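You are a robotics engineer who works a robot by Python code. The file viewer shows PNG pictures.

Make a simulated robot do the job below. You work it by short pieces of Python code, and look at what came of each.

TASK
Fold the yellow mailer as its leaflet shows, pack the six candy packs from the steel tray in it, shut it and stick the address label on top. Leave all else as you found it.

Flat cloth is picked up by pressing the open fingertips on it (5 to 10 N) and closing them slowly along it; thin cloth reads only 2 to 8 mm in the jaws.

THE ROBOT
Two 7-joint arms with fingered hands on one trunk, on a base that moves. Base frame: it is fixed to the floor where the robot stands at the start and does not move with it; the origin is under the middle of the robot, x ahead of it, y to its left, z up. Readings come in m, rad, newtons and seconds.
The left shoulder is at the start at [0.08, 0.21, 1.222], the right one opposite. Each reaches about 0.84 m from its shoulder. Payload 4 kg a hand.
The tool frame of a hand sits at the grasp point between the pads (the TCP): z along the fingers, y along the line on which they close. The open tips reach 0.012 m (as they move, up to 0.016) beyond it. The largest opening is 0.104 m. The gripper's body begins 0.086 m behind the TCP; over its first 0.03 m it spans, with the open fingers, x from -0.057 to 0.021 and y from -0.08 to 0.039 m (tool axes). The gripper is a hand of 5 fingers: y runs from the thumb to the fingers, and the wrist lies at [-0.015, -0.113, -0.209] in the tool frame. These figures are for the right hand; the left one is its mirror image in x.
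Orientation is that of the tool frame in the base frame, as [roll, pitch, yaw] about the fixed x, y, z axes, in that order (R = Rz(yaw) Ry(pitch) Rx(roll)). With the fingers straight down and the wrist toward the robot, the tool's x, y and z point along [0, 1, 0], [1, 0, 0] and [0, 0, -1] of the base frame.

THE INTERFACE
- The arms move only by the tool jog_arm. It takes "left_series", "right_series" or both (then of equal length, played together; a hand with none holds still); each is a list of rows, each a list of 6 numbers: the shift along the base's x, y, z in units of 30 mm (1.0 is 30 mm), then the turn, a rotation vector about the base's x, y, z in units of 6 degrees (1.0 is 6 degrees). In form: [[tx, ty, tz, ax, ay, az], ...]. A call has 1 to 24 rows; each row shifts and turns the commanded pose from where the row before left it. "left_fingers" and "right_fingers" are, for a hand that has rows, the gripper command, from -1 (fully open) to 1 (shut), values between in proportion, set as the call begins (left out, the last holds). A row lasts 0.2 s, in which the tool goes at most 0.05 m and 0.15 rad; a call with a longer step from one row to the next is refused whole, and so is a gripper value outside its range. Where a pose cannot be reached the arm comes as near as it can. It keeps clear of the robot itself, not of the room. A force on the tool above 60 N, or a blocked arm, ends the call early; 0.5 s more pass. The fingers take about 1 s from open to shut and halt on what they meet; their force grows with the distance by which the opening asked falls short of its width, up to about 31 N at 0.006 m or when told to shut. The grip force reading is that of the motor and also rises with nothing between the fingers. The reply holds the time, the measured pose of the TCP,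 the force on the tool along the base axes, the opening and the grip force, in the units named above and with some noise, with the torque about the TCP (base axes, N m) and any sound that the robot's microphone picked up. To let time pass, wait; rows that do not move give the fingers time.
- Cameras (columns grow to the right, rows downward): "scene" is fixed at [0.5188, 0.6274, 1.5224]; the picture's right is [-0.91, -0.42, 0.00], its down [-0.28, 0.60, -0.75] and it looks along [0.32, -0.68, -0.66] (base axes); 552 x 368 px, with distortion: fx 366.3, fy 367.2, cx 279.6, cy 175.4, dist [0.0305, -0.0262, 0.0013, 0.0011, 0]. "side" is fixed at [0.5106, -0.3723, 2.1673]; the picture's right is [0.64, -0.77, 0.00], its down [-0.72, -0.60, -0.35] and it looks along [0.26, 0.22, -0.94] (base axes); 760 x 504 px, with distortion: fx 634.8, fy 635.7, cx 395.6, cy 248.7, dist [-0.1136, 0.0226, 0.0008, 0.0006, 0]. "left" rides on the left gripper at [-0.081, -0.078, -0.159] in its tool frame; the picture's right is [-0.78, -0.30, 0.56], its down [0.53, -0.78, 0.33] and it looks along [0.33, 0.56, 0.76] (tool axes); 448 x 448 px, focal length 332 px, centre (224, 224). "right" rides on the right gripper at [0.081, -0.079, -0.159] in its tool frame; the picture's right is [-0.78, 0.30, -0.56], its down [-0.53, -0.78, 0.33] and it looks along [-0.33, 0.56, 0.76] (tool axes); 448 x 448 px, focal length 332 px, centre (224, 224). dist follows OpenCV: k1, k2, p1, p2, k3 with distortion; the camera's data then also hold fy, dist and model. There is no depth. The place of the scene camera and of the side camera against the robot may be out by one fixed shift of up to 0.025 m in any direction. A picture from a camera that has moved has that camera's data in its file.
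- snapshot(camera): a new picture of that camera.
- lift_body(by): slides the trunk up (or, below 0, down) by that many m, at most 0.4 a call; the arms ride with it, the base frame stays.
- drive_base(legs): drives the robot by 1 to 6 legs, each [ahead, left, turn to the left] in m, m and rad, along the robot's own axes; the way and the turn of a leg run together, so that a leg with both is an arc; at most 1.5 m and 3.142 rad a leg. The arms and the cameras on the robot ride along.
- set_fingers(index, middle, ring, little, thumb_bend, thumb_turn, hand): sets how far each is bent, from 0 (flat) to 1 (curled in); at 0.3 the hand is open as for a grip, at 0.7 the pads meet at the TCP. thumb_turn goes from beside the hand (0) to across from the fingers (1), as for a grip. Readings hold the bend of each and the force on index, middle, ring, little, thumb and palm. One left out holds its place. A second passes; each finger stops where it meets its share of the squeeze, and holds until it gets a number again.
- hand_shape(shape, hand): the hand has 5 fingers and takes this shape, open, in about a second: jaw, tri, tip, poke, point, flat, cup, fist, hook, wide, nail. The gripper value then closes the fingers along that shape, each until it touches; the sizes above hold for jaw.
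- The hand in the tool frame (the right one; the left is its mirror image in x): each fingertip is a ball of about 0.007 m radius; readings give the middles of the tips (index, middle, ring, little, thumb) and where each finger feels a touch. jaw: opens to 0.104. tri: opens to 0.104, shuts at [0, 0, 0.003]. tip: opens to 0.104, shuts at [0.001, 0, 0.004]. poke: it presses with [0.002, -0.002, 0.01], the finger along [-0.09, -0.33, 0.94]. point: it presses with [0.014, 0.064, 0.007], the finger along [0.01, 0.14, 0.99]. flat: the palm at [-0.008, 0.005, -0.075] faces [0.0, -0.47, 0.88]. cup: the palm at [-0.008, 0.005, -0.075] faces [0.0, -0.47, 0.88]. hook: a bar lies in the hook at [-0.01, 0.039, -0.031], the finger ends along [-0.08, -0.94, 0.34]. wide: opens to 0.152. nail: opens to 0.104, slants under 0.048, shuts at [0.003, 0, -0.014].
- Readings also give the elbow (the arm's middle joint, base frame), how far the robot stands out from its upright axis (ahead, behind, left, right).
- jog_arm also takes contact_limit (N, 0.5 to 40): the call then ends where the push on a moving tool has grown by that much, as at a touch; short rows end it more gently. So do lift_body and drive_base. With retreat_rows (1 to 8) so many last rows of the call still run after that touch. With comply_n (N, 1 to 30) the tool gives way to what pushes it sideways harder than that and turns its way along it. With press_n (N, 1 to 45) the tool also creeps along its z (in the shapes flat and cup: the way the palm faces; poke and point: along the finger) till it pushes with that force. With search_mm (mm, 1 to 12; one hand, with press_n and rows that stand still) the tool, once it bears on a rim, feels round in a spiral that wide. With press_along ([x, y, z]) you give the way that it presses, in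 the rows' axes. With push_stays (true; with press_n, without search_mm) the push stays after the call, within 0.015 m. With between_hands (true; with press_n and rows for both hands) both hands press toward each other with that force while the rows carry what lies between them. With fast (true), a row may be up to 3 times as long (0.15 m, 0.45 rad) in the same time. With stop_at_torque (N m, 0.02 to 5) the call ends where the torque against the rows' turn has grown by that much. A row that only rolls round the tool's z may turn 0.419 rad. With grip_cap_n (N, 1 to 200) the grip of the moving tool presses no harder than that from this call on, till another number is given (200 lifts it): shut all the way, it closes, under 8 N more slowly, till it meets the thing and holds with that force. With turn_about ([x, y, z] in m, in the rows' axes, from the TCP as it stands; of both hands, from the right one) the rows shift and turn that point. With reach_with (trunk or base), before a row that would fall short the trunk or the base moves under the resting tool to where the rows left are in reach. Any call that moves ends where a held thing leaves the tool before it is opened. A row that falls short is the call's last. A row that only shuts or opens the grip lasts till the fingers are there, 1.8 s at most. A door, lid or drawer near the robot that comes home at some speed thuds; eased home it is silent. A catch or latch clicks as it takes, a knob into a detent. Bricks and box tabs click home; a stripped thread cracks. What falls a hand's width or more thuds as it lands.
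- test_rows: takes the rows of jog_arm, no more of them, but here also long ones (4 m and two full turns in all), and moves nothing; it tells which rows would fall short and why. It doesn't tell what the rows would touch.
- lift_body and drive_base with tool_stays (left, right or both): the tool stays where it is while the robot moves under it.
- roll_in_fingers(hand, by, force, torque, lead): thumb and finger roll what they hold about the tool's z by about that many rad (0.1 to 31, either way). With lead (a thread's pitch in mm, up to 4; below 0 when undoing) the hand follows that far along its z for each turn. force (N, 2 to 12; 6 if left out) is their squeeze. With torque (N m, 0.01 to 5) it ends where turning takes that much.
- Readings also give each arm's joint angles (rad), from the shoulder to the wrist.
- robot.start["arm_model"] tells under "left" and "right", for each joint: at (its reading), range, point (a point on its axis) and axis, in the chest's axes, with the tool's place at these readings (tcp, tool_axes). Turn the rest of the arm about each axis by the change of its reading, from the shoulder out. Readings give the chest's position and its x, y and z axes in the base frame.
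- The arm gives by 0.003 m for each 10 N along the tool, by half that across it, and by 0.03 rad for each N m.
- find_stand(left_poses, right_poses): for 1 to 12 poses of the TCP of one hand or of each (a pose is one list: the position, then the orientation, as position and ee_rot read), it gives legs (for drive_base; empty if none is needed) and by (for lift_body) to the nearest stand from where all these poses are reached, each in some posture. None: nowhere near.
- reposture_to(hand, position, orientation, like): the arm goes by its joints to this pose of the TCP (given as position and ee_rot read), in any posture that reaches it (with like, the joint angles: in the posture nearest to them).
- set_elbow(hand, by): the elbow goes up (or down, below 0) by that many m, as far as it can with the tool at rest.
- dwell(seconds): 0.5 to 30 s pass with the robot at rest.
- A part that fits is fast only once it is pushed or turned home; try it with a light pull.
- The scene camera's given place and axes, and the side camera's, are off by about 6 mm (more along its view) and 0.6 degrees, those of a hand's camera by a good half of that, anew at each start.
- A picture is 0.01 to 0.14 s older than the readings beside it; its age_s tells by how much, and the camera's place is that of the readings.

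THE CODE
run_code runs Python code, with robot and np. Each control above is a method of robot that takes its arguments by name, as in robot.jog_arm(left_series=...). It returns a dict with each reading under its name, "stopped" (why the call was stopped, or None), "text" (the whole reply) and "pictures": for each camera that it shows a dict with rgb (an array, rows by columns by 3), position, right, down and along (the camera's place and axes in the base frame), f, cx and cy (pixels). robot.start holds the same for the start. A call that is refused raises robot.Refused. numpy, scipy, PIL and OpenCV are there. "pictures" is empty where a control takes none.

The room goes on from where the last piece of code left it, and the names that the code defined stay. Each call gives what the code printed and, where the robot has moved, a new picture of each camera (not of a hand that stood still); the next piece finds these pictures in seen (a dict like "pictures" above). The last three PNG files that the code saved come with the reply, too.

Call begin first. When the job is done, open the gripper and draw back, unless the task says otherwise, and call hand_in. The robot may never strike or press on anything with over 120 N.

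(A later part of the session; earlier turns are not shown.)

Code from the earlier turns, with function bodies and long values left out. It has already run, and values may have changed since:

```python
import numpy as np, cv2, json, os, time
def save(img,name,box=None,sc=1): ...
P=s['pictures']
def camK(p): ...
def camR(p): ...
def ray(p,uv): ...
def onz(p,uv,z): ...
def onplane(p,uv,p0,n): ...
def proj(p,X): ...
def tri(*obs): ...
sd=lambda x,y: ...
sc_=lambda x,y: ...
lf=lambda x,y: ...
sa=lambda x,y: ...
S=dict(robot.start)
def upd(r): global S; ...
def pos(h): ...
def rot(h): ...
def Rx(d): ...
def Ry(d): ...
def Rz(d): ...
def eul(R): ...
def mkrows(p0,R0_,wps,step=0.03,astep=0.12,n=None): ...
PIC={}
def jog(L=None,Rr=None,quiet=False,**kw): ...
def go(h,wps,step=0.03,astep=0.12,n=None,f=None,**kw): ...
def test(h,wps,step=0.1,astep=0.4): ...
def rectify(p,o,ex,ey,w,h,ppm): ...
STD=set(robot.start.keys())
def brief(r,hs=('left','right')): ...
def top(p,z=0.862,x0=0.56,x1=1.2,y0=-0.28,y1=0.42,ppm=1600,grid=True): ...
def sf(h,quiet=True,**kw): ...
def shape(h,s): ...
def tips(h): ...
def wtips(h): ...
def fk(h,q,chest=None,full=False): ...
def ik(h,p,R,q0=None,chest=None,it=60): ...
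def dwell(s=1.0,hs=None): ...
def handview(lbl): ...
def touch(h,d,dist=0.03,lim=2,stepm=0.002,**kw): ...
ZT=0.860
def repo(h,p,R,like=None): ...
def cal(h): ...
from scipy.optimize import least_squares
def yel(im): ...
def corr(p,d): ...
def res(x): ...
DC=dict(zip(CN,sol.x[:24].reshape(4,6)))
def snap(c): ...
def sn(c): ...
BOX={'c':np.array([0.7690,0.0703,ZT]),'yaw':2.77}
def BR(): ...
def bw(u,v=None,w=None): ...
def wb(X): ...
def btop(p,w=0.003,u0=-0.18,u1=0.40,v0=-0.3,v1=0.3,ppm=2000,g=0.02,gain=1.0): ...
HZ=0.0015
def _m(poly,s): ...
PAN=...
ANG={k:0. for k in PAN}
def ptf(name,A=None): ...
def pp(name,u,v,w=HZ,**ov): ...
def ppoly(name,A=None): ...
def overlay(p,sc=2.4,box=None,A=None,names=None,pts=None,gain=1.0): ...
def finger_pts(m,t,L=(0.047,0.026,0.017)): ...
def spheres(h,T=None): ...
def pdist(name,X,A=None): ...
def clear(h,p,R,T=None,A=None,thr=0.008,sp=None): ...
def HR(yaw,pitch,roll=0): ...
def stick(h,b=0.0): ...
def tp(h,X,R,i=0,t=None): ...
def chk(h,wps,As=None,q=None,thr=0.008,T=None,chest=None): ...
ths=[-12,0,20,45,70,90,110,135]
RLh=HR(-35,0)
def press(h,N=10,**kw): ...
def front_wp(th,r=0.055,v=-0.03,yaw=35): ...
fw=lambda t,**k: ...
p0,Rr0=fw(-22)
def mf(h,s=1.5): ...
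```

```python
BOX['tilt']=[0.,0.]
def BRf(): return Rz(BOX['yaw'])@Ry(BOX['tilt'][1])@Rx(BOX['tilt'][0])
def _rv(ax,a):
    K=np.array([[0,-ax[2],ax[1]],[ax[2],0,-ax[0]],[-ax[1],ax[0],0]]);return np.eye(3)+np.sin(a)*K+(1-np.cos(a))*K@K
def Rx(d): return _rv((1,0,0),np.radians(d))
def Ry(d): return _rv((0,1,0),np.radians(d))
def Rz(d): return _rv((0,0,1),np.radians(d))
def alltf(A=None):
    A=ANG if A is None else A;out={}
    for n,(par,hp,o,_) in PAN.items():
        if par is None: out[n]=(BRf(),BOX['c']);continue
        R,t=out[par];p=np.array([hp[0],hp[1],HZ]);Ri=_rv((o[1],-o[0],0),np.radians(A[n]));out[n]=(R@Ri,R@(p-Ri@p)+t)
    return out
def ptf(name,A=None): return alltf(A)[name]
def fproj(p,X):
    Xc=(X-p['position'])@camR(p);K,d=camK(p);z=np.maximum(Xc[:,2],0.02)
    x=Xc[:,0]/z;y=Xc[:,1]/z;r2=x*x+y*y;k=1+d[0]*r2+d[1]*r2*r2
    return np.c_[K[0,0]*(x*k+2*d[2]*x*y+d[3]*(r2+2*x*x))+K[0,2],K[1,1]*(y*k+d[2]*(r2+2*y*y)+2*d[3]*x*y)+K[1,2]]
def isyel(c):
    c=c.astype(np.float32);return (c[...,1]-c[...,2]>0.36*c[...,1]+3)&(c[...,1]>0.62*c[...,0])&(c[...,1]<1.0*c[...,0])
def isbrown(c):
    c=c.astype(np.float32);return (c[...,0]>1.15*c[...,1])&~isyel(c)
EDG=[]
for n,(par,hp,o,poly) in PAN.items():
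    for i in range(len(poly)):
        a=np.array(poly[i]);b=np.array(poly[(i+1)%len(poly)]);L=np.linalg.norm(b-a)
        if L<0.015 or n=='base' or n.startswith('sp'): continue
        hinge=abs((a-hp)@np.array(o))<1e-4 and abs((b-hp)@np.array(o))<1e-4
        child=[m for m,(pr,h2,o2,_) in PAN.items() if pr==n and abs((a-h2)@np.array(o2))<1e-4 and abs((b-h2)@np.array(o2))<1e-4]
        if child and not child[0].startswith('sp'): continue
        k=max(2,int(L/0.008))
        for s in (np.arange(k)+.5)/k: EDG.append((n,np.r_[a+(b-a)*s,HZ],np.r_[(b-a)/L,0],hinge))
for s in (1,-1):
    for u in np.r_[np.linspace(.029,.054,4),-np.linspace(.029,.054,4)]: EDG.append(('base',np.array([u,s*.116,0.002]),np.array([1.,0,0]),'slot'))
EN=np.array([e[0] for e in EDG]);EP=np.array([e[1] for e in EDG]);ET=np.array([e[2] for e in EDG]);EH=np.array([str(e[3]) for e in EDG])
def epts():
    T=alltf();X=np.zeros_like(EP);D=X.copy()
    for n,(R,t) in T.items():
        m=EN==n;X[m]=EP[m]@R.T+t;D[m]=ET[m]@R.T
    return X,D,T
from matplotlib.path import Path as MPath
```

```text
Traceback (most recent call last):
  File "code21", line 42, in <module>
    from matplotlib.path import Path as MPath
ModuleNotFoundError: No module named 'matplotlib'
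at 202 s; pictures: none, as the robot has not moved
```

```python
from scipy.ndimage import map_coordinates
def inpoly(Q,poly):
    x,y=Q[:,0],Q[:,1];ins=np.zeros(len(Q),bool)
    for (x1,y1),(x2,y2) in zip(poly,poly[1:]+poly[:1]):
        if y1!=y2: ins^=((y1>y)!=(y2>y))&(x<(x2-x1)*(y-y1)/(y2-y1)+x1)
    return ins
def visible(p,X,T):
    vis=np.ones(len(X),bool)
    for n,(R,t) in T.items():
        o=(p['position']-t)@R;Y=(X-t)@R;d=Y-o
        s=(HZ-o[2])/np.where(abs(d[:,2])<1e-9,1e-9,d[:,2]);Q=o+d*s[:,None]
        vis&=~((s>0)&(s<1)&(abs(Y[:,2]-HZ)>0.0025)&inpoly(Q,PAN[n][3]))
    for h in ('left','right'):
        C,r,tag=p.get('sph',{}).get(h,(None,)*3)
        if C is None: continue
        d=X-p['position'];L=np.linalg.norm(d,axis=1);d/=L[:,None];c=C-p['position'];keep=np.linalg.norm(c,axis=1)>r+0.015
        c=c[keep];s=d@c.T;d2=(c*c).sum(1)[None]-s*s
        vis&=~((d2<(r[keep]+0.003)[None]**2)&(s>0)&(s<L[:,None])).any(1)
    return vis
def worldsph(h):
    C,r,tag=spheres(h);X=pos(h)+C@rot(h).T;pts=fk(h,S[h+'_joint angles'],None,True)[2]
    ex=np.r_[np.linspace(pts[1],pts[3],8),np.linspace(pts[3],pts[5],8)]
    return np.r_[X,ex],np.r_[r,np.full(16,0.052)],tag+['arm']*16
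def snap(c):
    r=robot.snapshot(camera=c);p=corr(r['pictures'][c],DC[c]);p['sph']={h:worldsph(h) for h in ('left','right')};p['name']=c;PIC[c]=p;return p
def getp(k):
    return {'x':BOX['c'][0]*1000,'y':BOX['c'][1]*1000,'z':BOX['c'][2]*1000,'yaw':BOX['yaw'],'rx':BOX['tilt'][0],'ry':BOX['tilt'][1]}.get(k,ANG.get(k))
def setp(k,v):
    if k in 'xyz': BOX['c']=BOX['c'].copy();BOX['c']['xyz'.index(k)]=v/1000
    elif k=='yaw': BOX['yaw']=v
    elif k in('rx','ry'): BOX['tilt']=list(BOX['tilt']);BOX['tilt'][('rx','ry').index(k)]=v
    else: ANG[k]=v
def fit(keys,cams=('side','scene'),ranges=(12,8,5,3,2.5),verbose=True):
    ps=[PIC[c] if isinstance(c,str) else c for c in cams]
    ims=[cv2.GaussianBlur(np.asarray(p['rgb']).astype(np.float32),(0,0),0.7) for p in ps]
    for rg in ranges:
        X,D,T=epts();obs=[]
        for p,im in zip(ps,ims):
            z=(X-p['position'])@p['along'];uv=fproj(p,X);t=fproj(p,X+D*.001)-uv;t/=np.linalg.norm(t,axis=1)[:,None]+1e-9;n=np.c_[-t[:,1],t[:,0]]
            ok=visible(p,X,T)&(z>0.05)&(uv[:,0]>4)&(uv[:,1]>4)&(uv[:,0]<im.shape[1]-5)&(uv[:,1]<im.shape[0]-5)
            idx=np.where(ok)[0]
            if len(idx)==0: continue
            rpx=np.maximum(rg*0.001*p['f']/z[idx],1.5);M=int(np.ceil(rpx.max()*2))+4;o=np.arange(-M,M+1)*0.5
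            Q=uv[idx,None]+o[None,:,None]*n[idx,None]
            c=np.stack([map_coordinates(im[...,k],[Q[...,1],Q[...,0]],order=1,mode='nearest') for k in range(3)],-1)
            g=np.zeros(c.shape[:2]);lg=np.log(c[...,1]+8);g[:,1:-1]=np.abs(lg[:,2:]-lg[:,:-2])
            sl=EH[idx]=='slot';g[sl,3:-3]=(0.5*(lg[sl,6:]+lg[sl,:-6])-lg[sl,3:-3])
            Y=isyel(c);Bn=isbrown(c);good=np.zeros_like(Y);good[:,4:-4]=(Y[:,8:]&(Y[:,:-8]|Bn[:,:-8]))|(Y[:,:-8]&Bn[:,8:])
            sc=np.minimum(g,0.25)*good*(np.abs(o)[None]<=rpx[:,None])*(1-0.4*(o[None]/rpx[:,None])**2)+g*1e-3*good*(np.abs(o)[None]<=rpx[:,None])
            j=sc.argmax(1);ar=np.arange(len(idx));best=sc[ar,j]
            jj=np.clip(j[:,None]+np.arange(-2,3)[None],0,len(o)-1);w=np.maximum(g[ar[:,None],jj],0)**3+1e-12;off=(w*o[jj]).sum(1)/w.sum(1)
            k=best>0.035
            obs.append((p,idx[k],uv[idx][k]+off[k,None]*n[idx][k],n[idx][k],z[idx][k]/p['f']*1000,np.sqrt(np.minimum(best[k],.2)/.2)))
        x0=np.array([getp(k) for k in keys],float)
        def rs(x):
            for k,v in zip(keys,x): setp(k,v)
            X=epts()[0]
            return np.concatenate([((fproj(p,X[i])-q)*n).sum(1)*mm*w for p,i,q,n,mm,w in obs]+[(x-x0)*0.1])
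        sol=least_squares(rs,x0,loss='soft_l1',f_scale=max(0.7,rg/6),diff_step=None,max_nfev=15);rs(sol.x)
    if verbose:
        sd_=np.sqrt(np.diag(np.linalg.inv(sol.jac.T@sol.jac)))
        print('fit',{k:f'{getp(k):.1f}±{e:.1f}' for k,e in zip(keys,sd_)},'n',[len(o[1]) for o in obs],'med',round(float(np.median(np.abs(sol.fun))),2))
def snaps(cs=('side','scene')):
    for c in cs: snap(c)
def crop(p,m=20,sz=700,names=None,**kw):
    X=np.vstack([ppoly(n) for n in (names or PAN)]);uv=fproj(p,X);H,W=p['rgb'].shape[:2]
    b=[int(max(0,uv[:,0].min()-m)),int(max(0,uv[:,1].min()-m)),int(min(W,uv[:,0].max()+m)),int(min(H,uv[:,1].max()+m))]
    if b[2]-b[0]<20 or b[3]-b[1]<20: b=[0,0,W,H]
    return overlay(p,sz/(b[3]-b[1]),b,**kw)[:sz-1]
def show(cs=('side','scene'),name='a.png',sz=700,**kw):
    save(np.hstack([crop(PIC[c],sz=sz,**kw) for c in cs]),name)
snaps(('side','scene','left'))
BOX['yaw']=8;BOX['c']=np.array([0.777,0.07,ZT]);ANG['front']=38
t0=time.time();fit(['x','y','yaw','front'],ranges=(20,14,10,6,4,3));print(time.time()-t0);show()
```

```text
fit {'x': '780.1±0.1', 'y': '68.3±0.1', 'yaw': '7.6±0.0', 'front': '37.6±0.2'} n [339, 341] med 0.74
0.3047919273376465
at 202 s; pictures: a.png
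```

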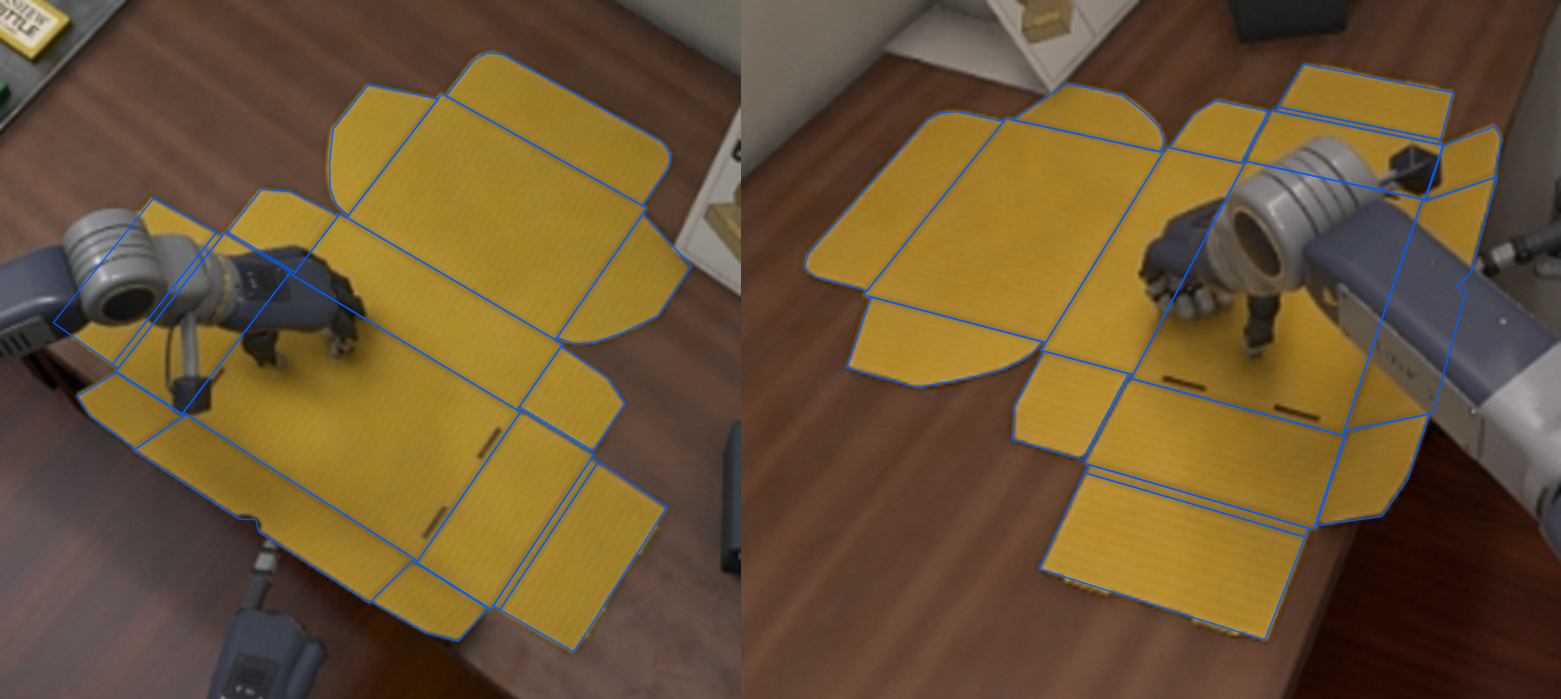

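```python
go('right',(pos('right')+[-0.045,-0.01,-0.01],None),step=0.01)
dwell(2);snaps();ANG['front']=25;fit(['x','y','yaw','front'])
a=top(corr(P['side'],DC['side']),0.862,x0=0.95,x1=1.25,y0=-0.5,y1=0.05,ppm=1600);b=top(PIC['side'],0.862,x0=0.95,x1=1.25,y0=-0.5,y1=0.05,ppm=1600)
save(np.vstack([a,b]),'a.png')
```

```text
t=203.0 R p=[ 0.5343 -0.0349  0.8411] F=[0.5 0.2 0.2] w=0.0460 g=0.1 ff=[0.0, 0.1, 0.1, 0.0, 0.0, 0.0] 
   >> left_still pressing with: 12
   >> left_touch: [-, -, -, -, [-0.0043, -0.0298, 0.0119]]
fit {'x': '779.9±0.1', 'y': '68.3±0.1', 'yaw': '7.6±0.0', 'front': '18.5±0.3'} n [359, 361] med 0.75
at 205 s; pictures: scene, right, left, side, a.png
```

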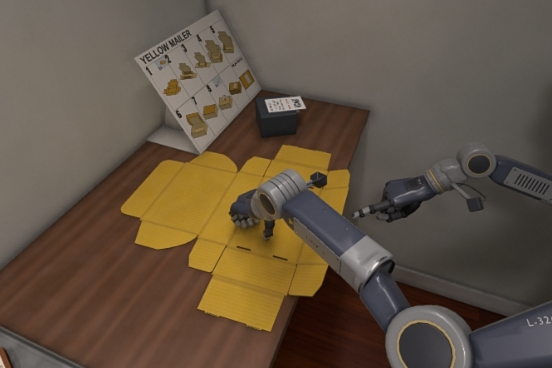

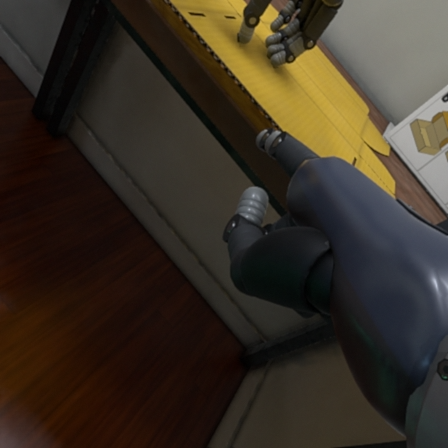

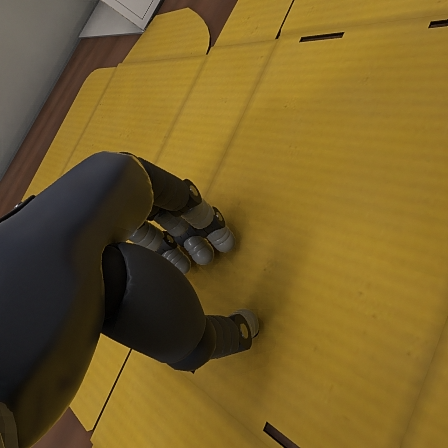

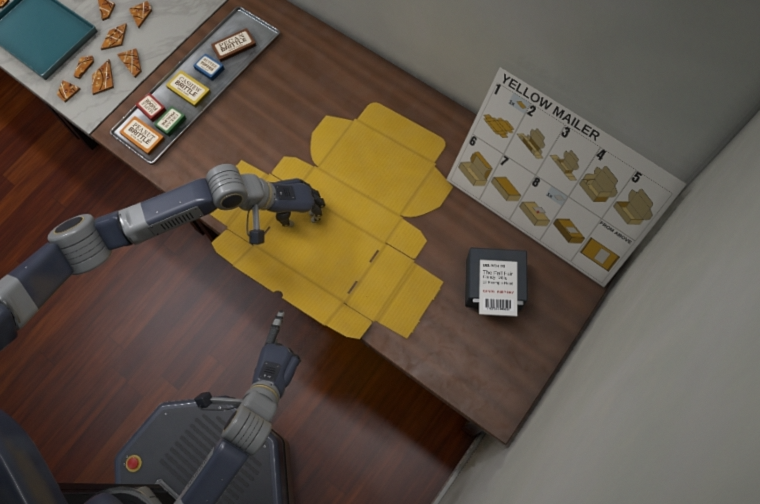

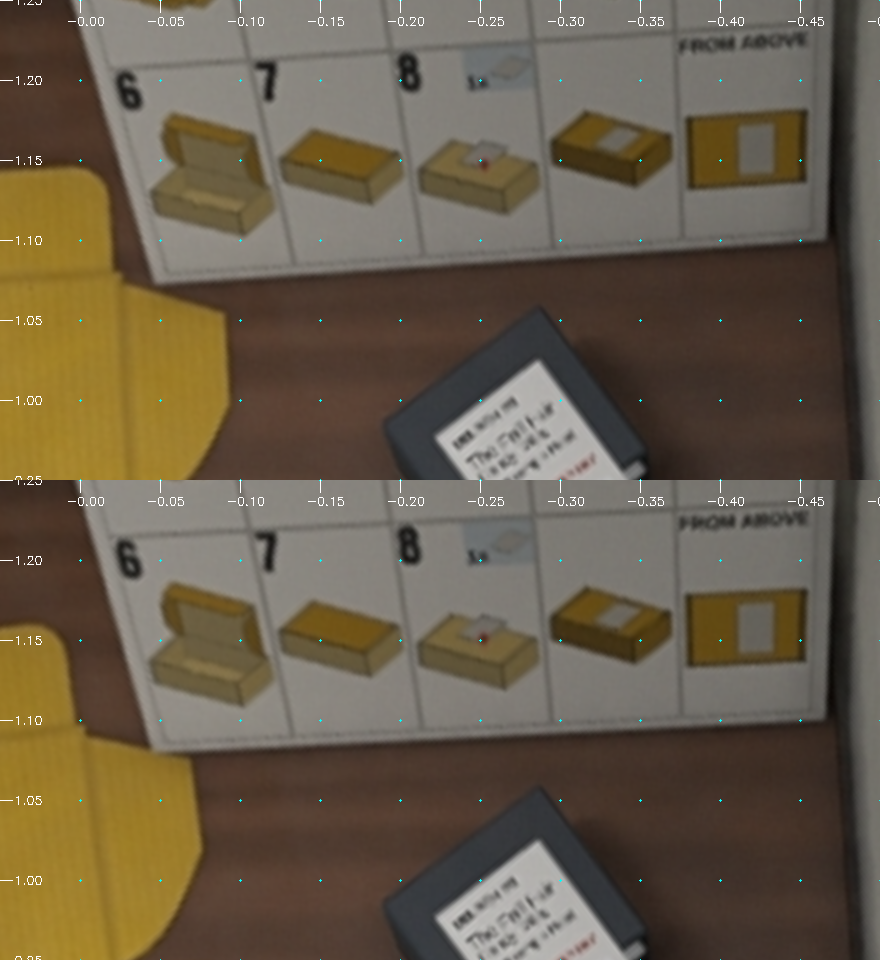

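```python
def brief(r,hs=('left','right')):
    out=[]
    for h in hs:
        out.append(f"{h[0].upper()} p={np.round(S[h+'_position'],4)} F={np.round(r.get(h+'_mean force',S[h+'_ft_force']),1)} w={S[h+'_gripper_width']:.4f} ff={S[h+'_finger forces']}")
    st=str(r['stopped'])[:95] if r.get('stopped') else ''
    print(f"t={S['t']:.1f}",' | '.join(out),('STOP: '+st) if st else '')
    for l in r['text'].split('\n'):
        key=l.split(':')[0]
        if key not in STD and l.strip() and not any(x in l for x in('joints allow','mean force','still pressing','_touch','stopped in row')): print('   >>',l)
def upd(r):
    for k in [k for k in S if k.endswith('_touch')]: S.pop(k)
    for k,v in r.items():
        if k!='pictures': S[k]=v
    return r
def drive(a,l=0,t=0,**kw):
    r=upd(robot.drive_base(legs=[[float(a),float(l),float(t)]],**kw));brief(r);print('base',S['robot x, y, heading']);return r
def lift(by,**kw):
    r=upd(robot.lift_body(by=float(by),**kw));brief(r);print('chest',S['chest position']);return r
def grip(h,f,n=6,**kw):
    a={'L':[[0]*6]*n} if h=='left' else {'Rr':[[0]*6]*n}
    return jog(**a,**{h+'_fingers':f},**kw)
go('left',(pos('left')+[0,0,0.08],None))
go('right',(pos('right')+[-0.03,-0.08,0.03],None))
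grip('left',-1,quiet=True)
RLh=HR(-60,0)
fit(['x','y','yaw','front'],verbose=False)
r=robot.find_stand(left_poses=[list(bw(0.0,0.03,0.015))+eul(RLh)],right_poses=[list(front_wp(t,yaw=20)[0])+eul(front_wp(t,yaw=20)[1]) for t in (15,60,135)]);print(r['text'])
chk('left',[(bw(0.015,0.04,0.015),RLh)],[{'front':125}],thr=0.03)
```

```text
t=206.6 L p=[0.788  0.1336 0.9439] F=[-0.3  0.3 -0.2] w=0.0367 ff=[0.0, 0.1, 0.0, 0.1, 0.0, 0.0] 
t=207.8 R p=[ 0.503  -0.114   0.8713] F=[-0.2 -0.8 -0.2] w=0.0457 ff=[0.0, 0.0, 0.0, 0.0, 0.0, 0.0] 
legs: [[0.075, 0.0, 0.0]]
by: 0.0
0 [0.789 0.11  0.875] err0.000 [ 0.09  1.12 -0.92  0.62  1.2  -1.   -0.69] elb [0.45 0.32 1.08] {'base': ('middle3', 1), 'front': ('thumb2', 8), 'back': ('ring3', 8), 'feL': ('thumb2', 25), 'sideL': ('thumb3', 25), 'table': ('middle3', 4)}
at 214 s; pictures: scene, right, left, side
```

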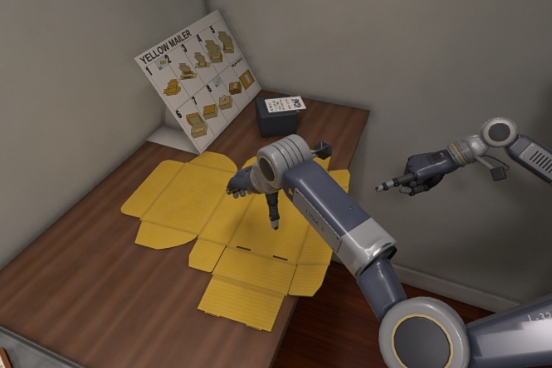

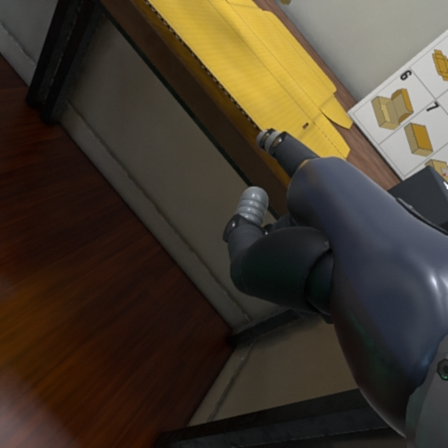

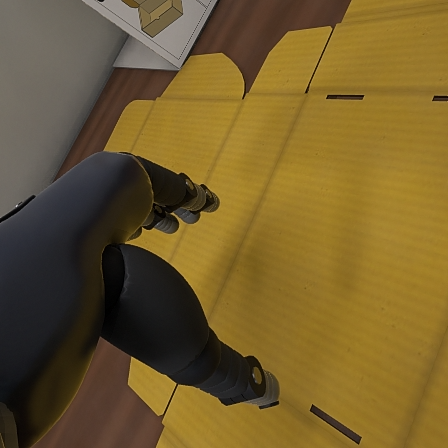

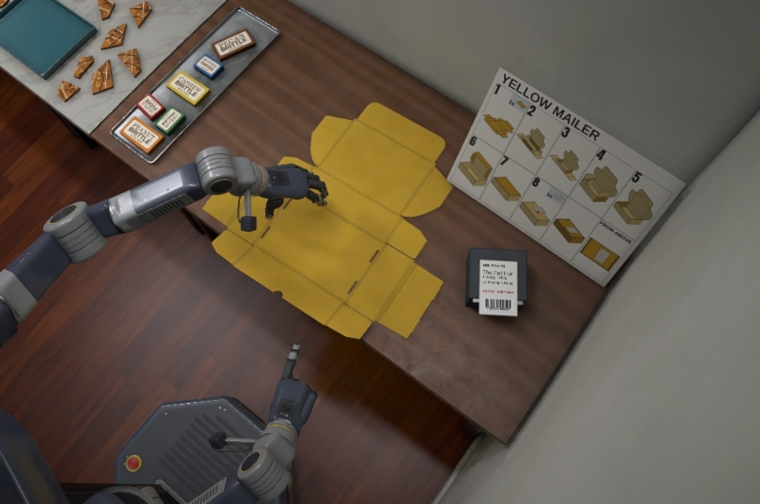

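```python
drive(0.04,0.04,0)
def hold(h,u,v,R,N=12,high=0.06,wtop=0.003):
    zt=(tips(h)@R.T)[:,2].min()-0.008
    p=bw(u,v,wtop-zt)
    r=go(h,[(p+[0,0,high],R),(p+[0,0,0.009],R)],quiet=True)
    if np.linalg.norm(pos(h)-p-[0,0,0.009])>0.007: brief(r,[h]);raise Exception('short')
    touch(h,(0,0,-1),0.02,2,0.0012,quiet=True)
    if N: press(h,N,press_along=[0,0,-1])
RLh=HR(-65,0)
hold('left',0.022,0.04,RLh,N=6)
def drag(h,c_new,yaw_new,N=6,n=12):
    dR=Rz(yaw_new-BOX['yaw']);c_new=np.array([c_new[0],c_new[1],ZT])
    p=c_new+dR@(pos(h)-BOX['c'])
    r=go(h,(p,dR@rot(h)),n=n,press_n=N,press_along=[0,0,-1],push_stays=True)
    BOX['c']=c_new;BOX['yaw']=yaw_new
drag('left',(0.758,0.115),3.9)
dwell(1,['left']);snaps();fit(['x','y','yaw','front'],ranges=(20,14,10,6,4,3));show()
```

```text
t=217.9 L p=[0.83   0.1747 0.945 ] F=[-0.1  0.6 -0.4] w=0.0960 ff=[0.0, 0.0, 0.1, 0.0, 0.0, 0.0] | R p=[ 0.5447 -0.0712  0.8709] F=[ 0.3 -0.8 -0.2] w=0.0457 ff=[0.0, 0.0, 0.0, 0.0, 0.1, 0.1] 
base [0.163, 0.1003, 0.04]
t=223.1 L p=[0.796  0.1113 0.8751] F=[-0.6  0.2  0.4] w=0.0960 ff=[0.0, 0.3, 0.1, 0.0, 0.1, 0.1] STOP: stopped in row 12 (left hand): the force on the tool changed by as much as was asked; the comma
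t=223.9 L p=[0.797  0.1121 0.8741] F=[-0.4  0.2  3.4] w=0.0953 ff=[0.0, 4.4, 0.0, 0.0, 0.0, 0.1] 
t=226.9 L p=[0.7777 0.1556 0.8731] F=[ 0.8 -0.9  7.5] w=0.0954 ff=[0.0, 7.2, 0.1, 0.1, 0.0, 0.0] 
t=227.9 L p=[0.7773 0.1574 0.8739] F=[ 1.  -1.4  6.8] w=0.0960 ff=[0.1, 6.7, 0.1, 0.1, 0.0, 0.0] 
fit {'x': '768.4±0.2', 'y': '141.5±0.3', 'yaw': '5.8±0.1', 'front': '23.6±0.5'} n [187, 216] med 0.91
at 228 s; pictures: scene, right, left, side, a.png
```

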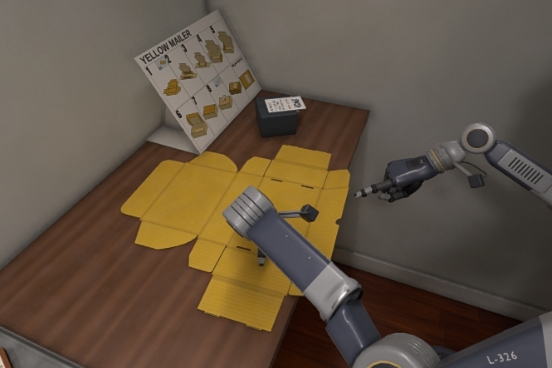

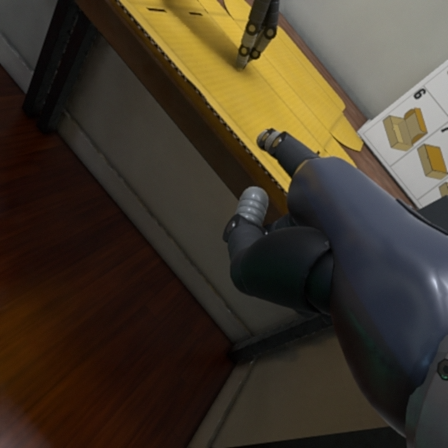

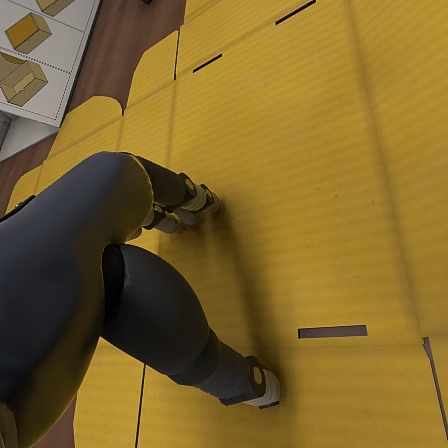

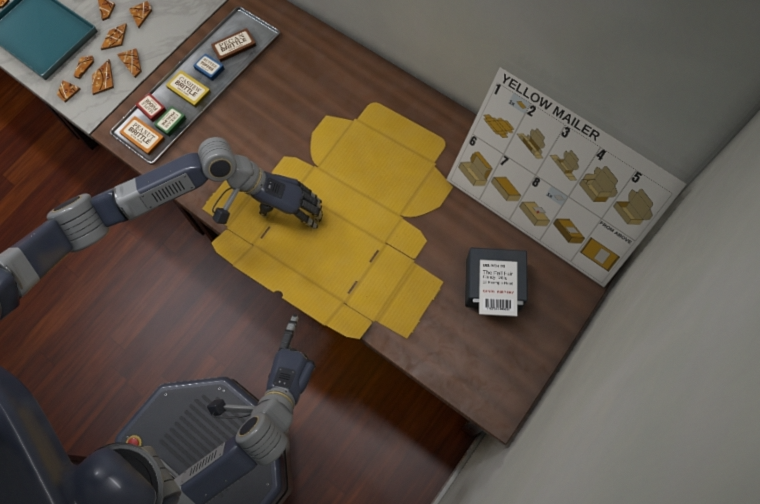

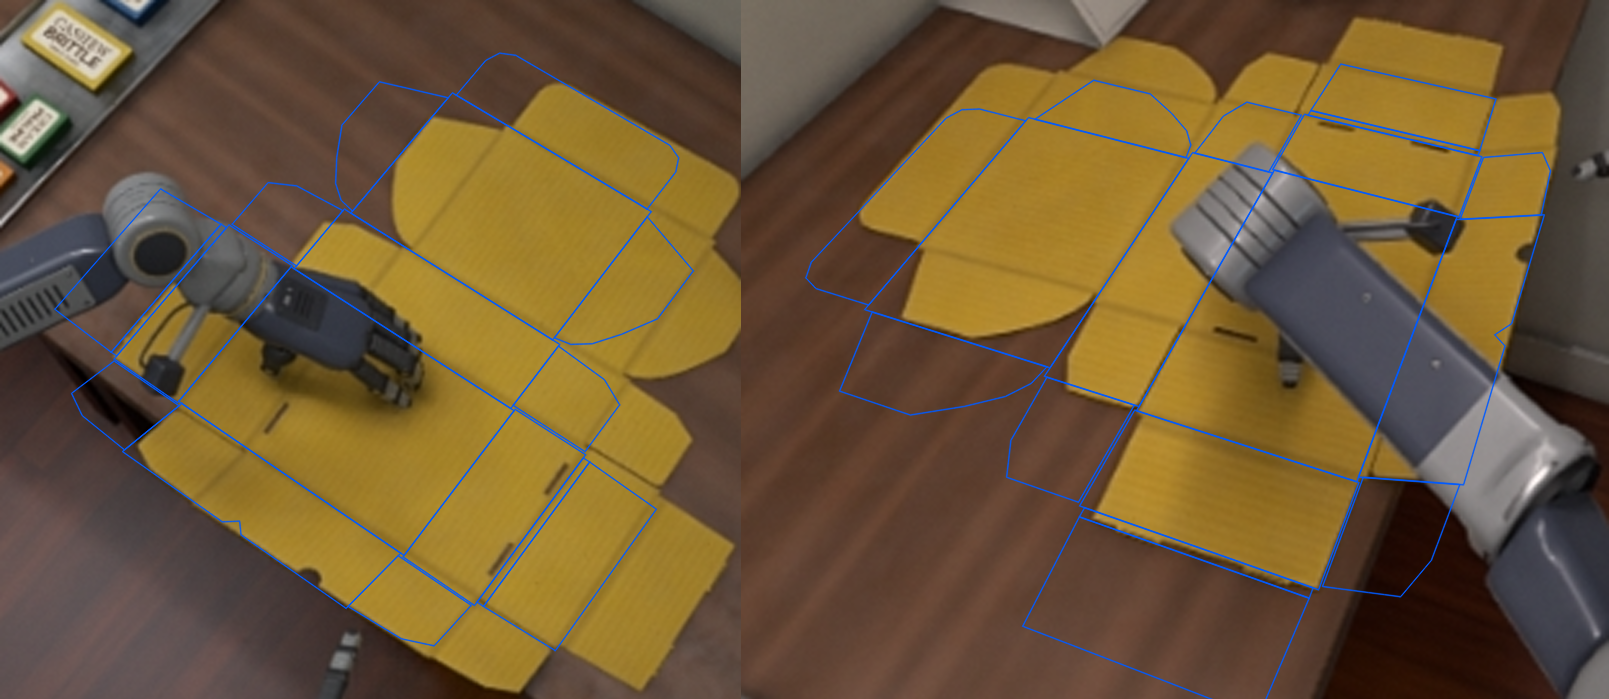

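```python
BOX['c']=np.array([0.78,0.0683,ZT]);BOX['yaw']=7.6;ANG['front']=18.5
fit(['x','y','yaw','front']);print(S.get('left_touch'),tips('left'))
go('left',(pos('left')+[0,0,0.05],None),quiet=True)
shape('left','wide');dwell(1.5);print(tips('left'))
RLh=HR(-68,0)
hold('left',0.022,0.02,RLh,N=8);dwell(1,['left']);print(S.get('left_touch'))
p1=pos('left')
go('left',(p1+[-0.01,0.015,0],None),n=6,press_n=8,press_along=[0,0,-1],push_stays=True);dwell(1,['left']);print(S.get('left_touch'))
snaps();fit(['x','y','yaw','front'],ranges=(20,14,10,6,4,3));show()
```

```text
fit {'x': '780.0±0.1', 'y': '68.5±0.1', 'yaw': '7.6±0.0', 'front': '18.3±0.3'} n [357, 378] med 0.72
[None, [0.0097, 0.0613, 0.012], None, None, None] [[-0.0059  0.0569  0.0028]
 [ 0.011   0.0588  0.0042]
 [ 0.0286  0.0599  0.001 ]
 [ 0.0435  0.0571 -0.0197]
 [ 0.0002 -0.0592  0.0013]]
[[-0.0062  0.0826 -0.0135]
 [ 0.0104  0.0825 -0.0128]
 [ 0.0284  0.0839 -0.0177]
 [ 0.0456  0.0753 -0.0352]
 [ 0.     -0.0841 -0.0149]]
t=238.5 L p=[0.8001 0.091  0.8561] F=[0.3 0.5 1. ] w=0.1519 ff=[0.0, 0.7, 0.0, 0.0, 0.0, 0.0] STOP: stopped in row 12 (left hand): the force on the tool changed by as much as was asked; the comma
t=239.6 L p=[0.7997 0.0899 0.8545] F=[-0.6  1.   4.6] w=0.1520 ff=[0.3, 4.3, 0.0, 0.0, 2.0, 0.0] 
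t=240.6 L p=[0.7997 0.0899 0.8549] F=[-1.2  1.5  7.6] w=0.1520 ff=[0.0, 6.2, 0.0, 0.0, 2.2, 0.1] 
[None, [0.0089, 0.088, -0.007], None, None, [-0.0007, -0.0838, -0.0084]]
t=242.3 L p=[0.7908 0.1028 0.8551] F=[ 2.1 -3.   9.2] w=0.1525 ff=[0.1, 5.2, 0.0, 0.1, 3.0, 0.0] 
t=243.3 L p=[0.7903 0.1043 0.8547] F=[ 1.7 -3.   8.9] w=0.1517 ff=[0.1, 5.8, 0.1, 0.0, 3.3, 0.1] 
[None, [0.0088, 0.088, -0.0069], None, None, [0.0003, -0.0835, -0.0079]]
fit {'x': '778.2±0.1', 'y': '70.6±0.1', 'yaw': '7.6±0.0', 'front': '18.2±0.3'} n [341, 367] med 0.72
at 243 s; pictures: scene, left, side, a.png
```

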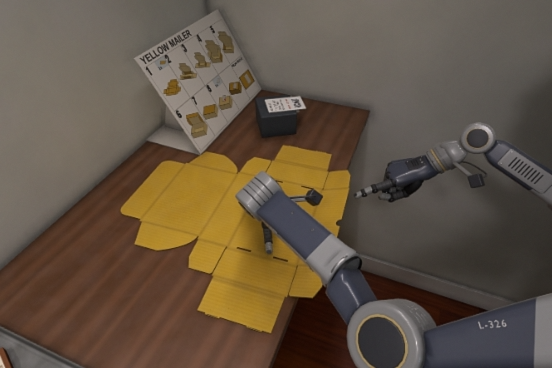

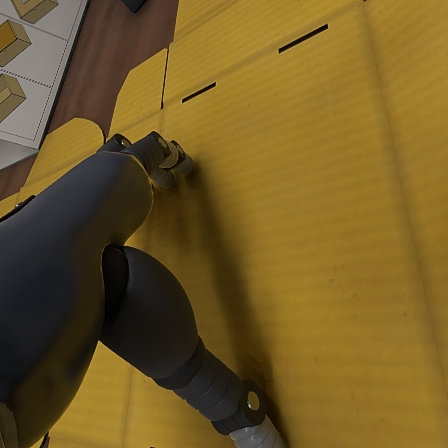

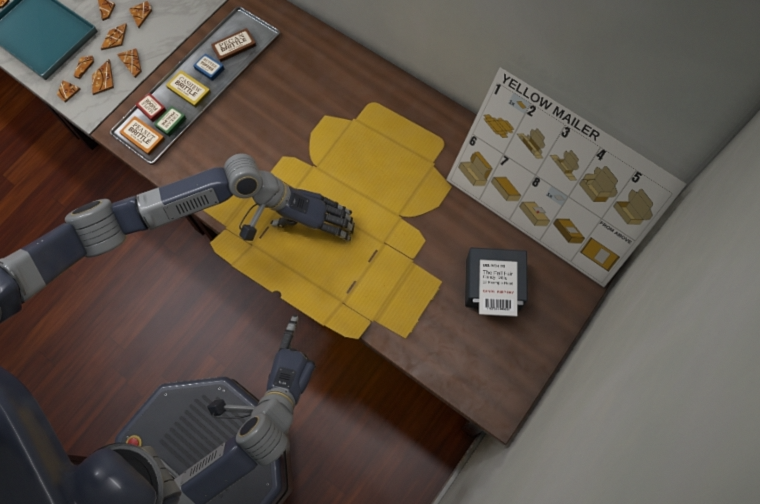

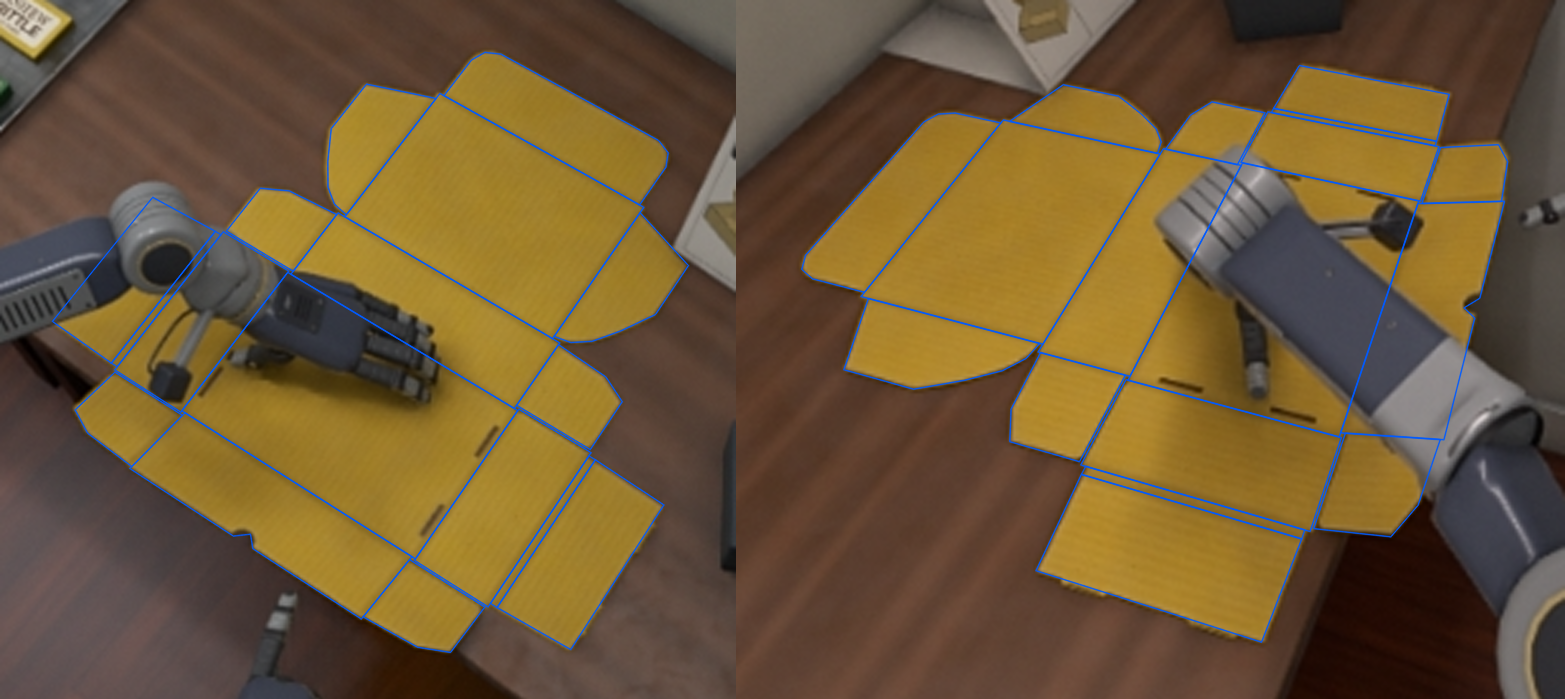

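```python
go('left',(pos('left')+[0,0,0.04],None),quiet=True)
sf('left',index=0.0,middle=0.0,ring=0.0,little=0.0,thumb_bend=0,thumb_turn=1);dwell(1.5);print(tips('left'))
def level(h,yaw,i=1,roll=0):
    T=tips(h);a=np.degrees(np.arctan2(T[4,2]-T[i,2],T[i,1]-T[4,1]));return HR(yaw,a,roll),a
RLh,a=level('left',-68);print(a)
hold('left',0.018,0.025,RLh,N=8);dwell(1,['left']);print(S.get('left_touch'))
p1=pos('left')
go('left',(p1+[-0.01,0.015,0],None),n=6,press_n=8,press_along=[0,0,-1],push_stays=True);dwell(1,['left']);print(S.get('left_touch'))
snaps();BOX['c']=BOX['c']+[-0.005,0.008,0];fit(['x','y','yaw','front'],ranges=(20,14,10,6,4,3));show()
```

```text
[[-0.0122  0.0956 -0.0253]
 [ 0.0098  0.1059 -0.0184]
 [ 0.0326  0.0965 -0.0236]
 [ 0.0546  0.0775 -0.0373]
 [-0.0031 -0.0746 -0.0049]]
4.277316173244766
t=251.8 L p=[0.793  0.0969 0.8575] F=[ 0.6 -0.8  2.7] w=0.1595 ff=[0.1, 2.1, 0.0, 0.0, 1.0, 0.1] STOP: stopped in row 15 (left hand): the force on the tool changed by as much as was asked; the comma
t=252.8 L p=[0.7923 0.0965 0.8555] F=[-0.5 -0.4  4.6] w=0.1596 ff=[0.0, 4.0, 0.1, 0.0, 1.3, 0.0] 
t=253.8 L p=[0.7933 0.0978 0.851 ] F=[-0.9  0.6  4.7] w=0.1580 ff=[1.3, 0.0, 1.2, 0.1, 0.0, 0.1] 
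[[-0.0113, 0.0965, -0.0191], None, [0.0321, 0.0975, -0.0188], None, None]
t=255.4 L p=[0.7838 0.1104 0.8531] F=[ 1.2 -2.5  8.4] w=0.1565 ff=[0.0, 6.1, 0.1, 0.0, 1.7, 0.0] 
t=256.4 L p=[0.7829 0.1107 0.852 ] F=[ 0.3 -1.4  7.6] w=0.1569 ff=[0.0, 7.1, 0.0, 0.0, 1.4, 0.1] 
[None, [0.0118, 0.1081, -0.0176], None, None, [0.0364, -0.068, -0.0064]]
fit {'x': '777.7±0.1', 'y': '73.9±0.1', 'yaw': '7.2±0.0', 'front': '18.1±0.3'} n [334, 360] med 0.74
at 256 s; pictures: scene, left, side, a.png
```

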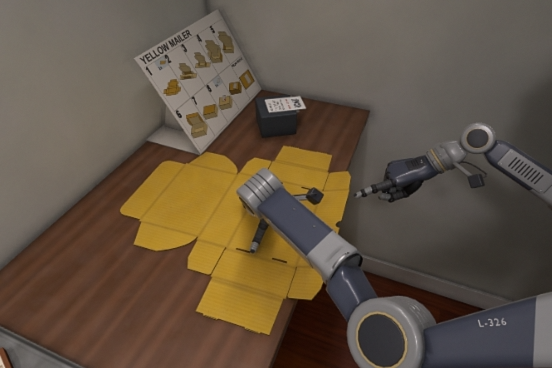

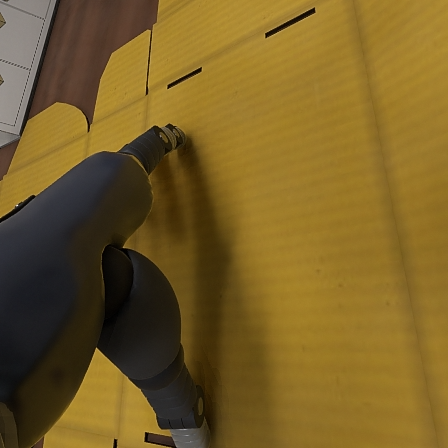

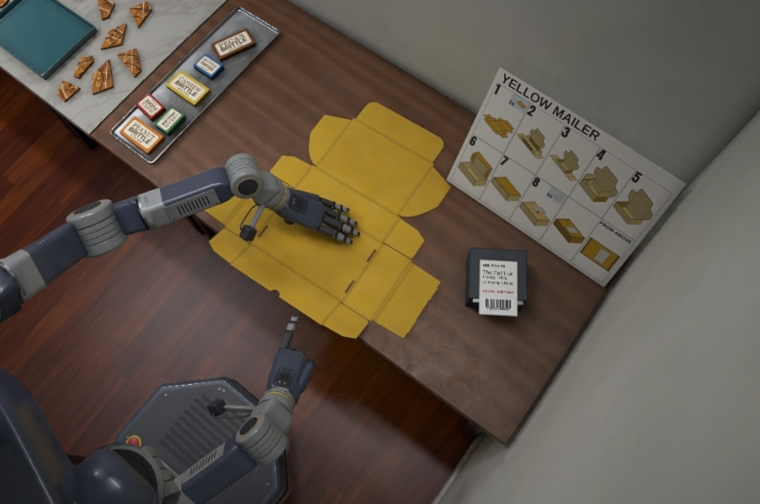

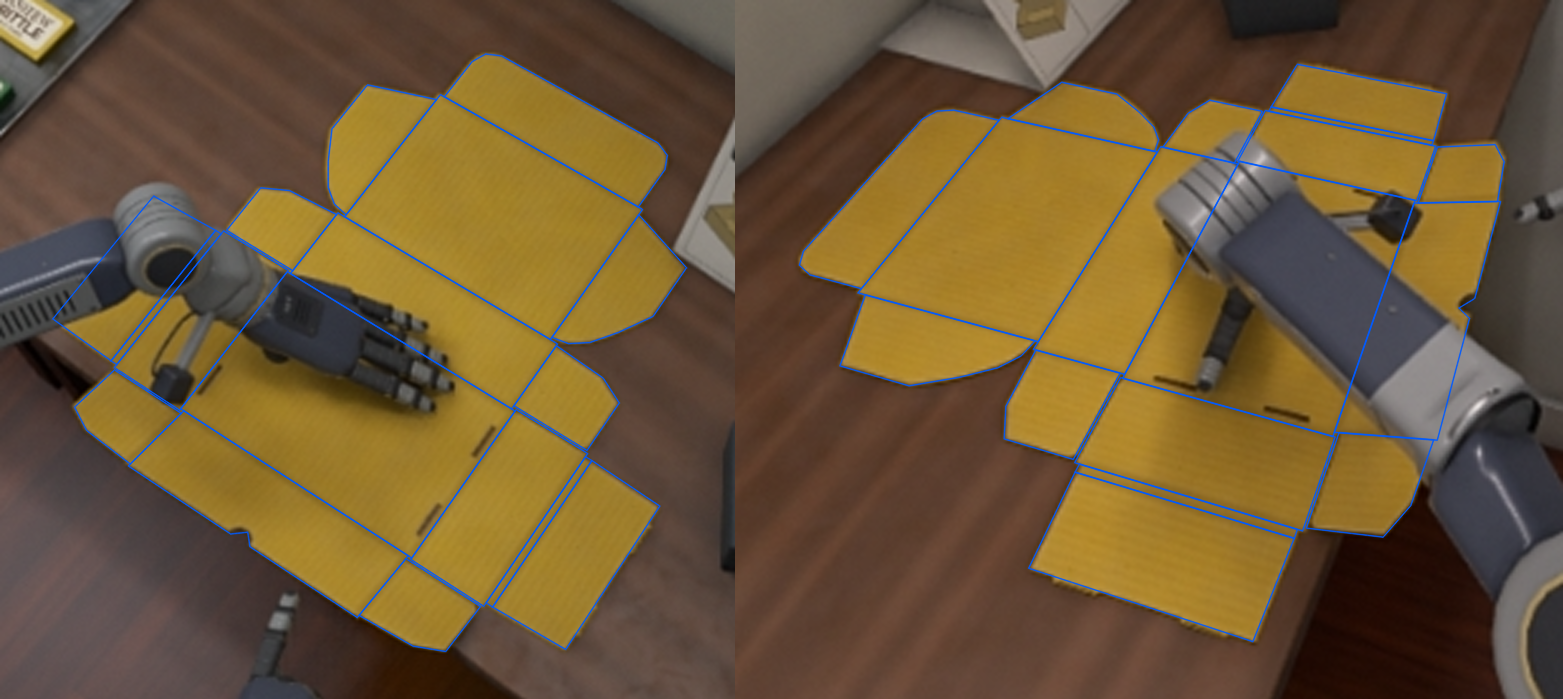

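```python
go('left',(pos('left')+[0,0,0.04],None),quiet=True)
shape('left','wide');dwell(1.5);print(tips('left'))
RLh=HR(-78,-0.5)
chk('left',[(bw(0.012,0.02,-0.003),RLh)],[{'front':120}],thr=0.03)
hold('left',0.012,0.02,RLh,N=18);dwell(1,['left'])
fw=lambda t,**k: front_wp(t,yaw=15,v=0.025,**k)
ths=[5,20,35,50,70,90,112]
chk('right',[fw(t) for t in ths],[{'front':max(t,18)} for t in ths])
p0,Rr0=fw(5)
test('right',[(p0+[-0.03,-0.01,0],Rr0)]+[fw(t) for t in ths])
```

```text
t=257.3 L p=[0.7831 0.1132 0.8661] F=[-0.1  0.3  0.5] w=0.1582 ff=[0.0, 0.0, 0.0, 0.0, 0.0, 0.0] STOP: stopped in row 2 (left hand): the held thing left the tool; the commanded pose is now the measu
[[-0.0058  0.0815 -0.0153]
 [ 0.0112  0.0833 -0.0131]
 [ 0.0275  0.084  -0.0173]
 [ 0.0465  0.0784 -0.0385]
 [-0.0002 -0.0844 -0.0147]]
0 [0.787 0.095 0.857] err0.000 [-0.01  1.07 -0.83  0.59  1.24 -1.1  -1.  ] elb [0.49 0.34 1.07] {'base': ('middle3', 1), 'front': ('thumb1', 20), 'back': ('ring3', 17), 'sideL': ('thumb3', 14), 'table': ('middle3', 4)}
t=263.7 L p=[0.7862 0.0952 0.8548] F=[0.7 0.3 1.1] w=0.1520 ff=[0.0, 0.3, 0.1, 0.1, 0.5, 0.0] STOP: stopped in row 11 (left hand): the force on the tool changed by as much as was asked; the comma
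t=264.8 L p=[0.7878 0.0945 0.8534] F=[-1.3  1.5 11.6] w=0.1520 ff=[0.1, 7.9, 0.1, 0.0, 8.1, 0.0] 
t=265.8 L p=[0.7882 0.0942 0.8539] F=[-3.4  2.8 17.6] w=0.1520 ff=[0.0, 8.5, 0.0, 0.1, 9.7, 0.1] 
0 [0.571 0.039 0.801] err0.000 [ 0.23 -0.41 -0.36  1.89  0.23 -0.56 -0.45] elb [ 0.11 -0.09  0.96] {'front': ('index2', 6)}
1 [0.572 0.039 0.816] err0.000 [ 0.25 -0.4  -0.38  1.94  0.2  -0.61 -0.42] elb [ 0.12 -0.08  0.96] {'front': ('index2', -5)}
2 [0.572 0.039 0.836] err0.000 [ 0.3  -0.34 -0.47  2.01  0.1  -0.81 -0.31] elb [ 0.13 -0.08  0.95] {'front': ('index2', -2)}
3 [0.577 0.038 0.855] err0.000 [ 0.33 -0.23 -0.54  2.04  0.03 -1.01 -0.2 ] elb [ 0.16 -0.09  0.94] {'front': ('index3', 0)}
4 [0.589 0.039 0.876] err0.000 [ 0.33 -0.03 -0.62  2.04  0.03 -1.27 -0.06] elb [ 0.22 -0.11  0.93] {'front': ('index3', 0)}
5 [0.604 0.04  0.892] err0.000 [ 0.31  0.19 -0.65  1.97  0.1  -1.47  0.06] elb [ 0.28 -0.13  0.93] {'front': ('index3', 0)}
6 [0.624 0.042 0.895] err0.000 [ 0.28  0.31 -0.65  1.88  0.15 -1.52  0.1 ] elb [ 0.32 -0.13  0.93] {'front': ('index3', 0)}
every row is in reach
right fingertips at the last pose, as now bent (base frame): [[0.71, 0.089, 0.915], [0.624, 0.03, 0.952], [0.628, 0.016, 0.958], [0.632, 0.004, 0.962], [0.655, 0.066, 0.927]]
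at 266 s; pictures: scene, left, side
```

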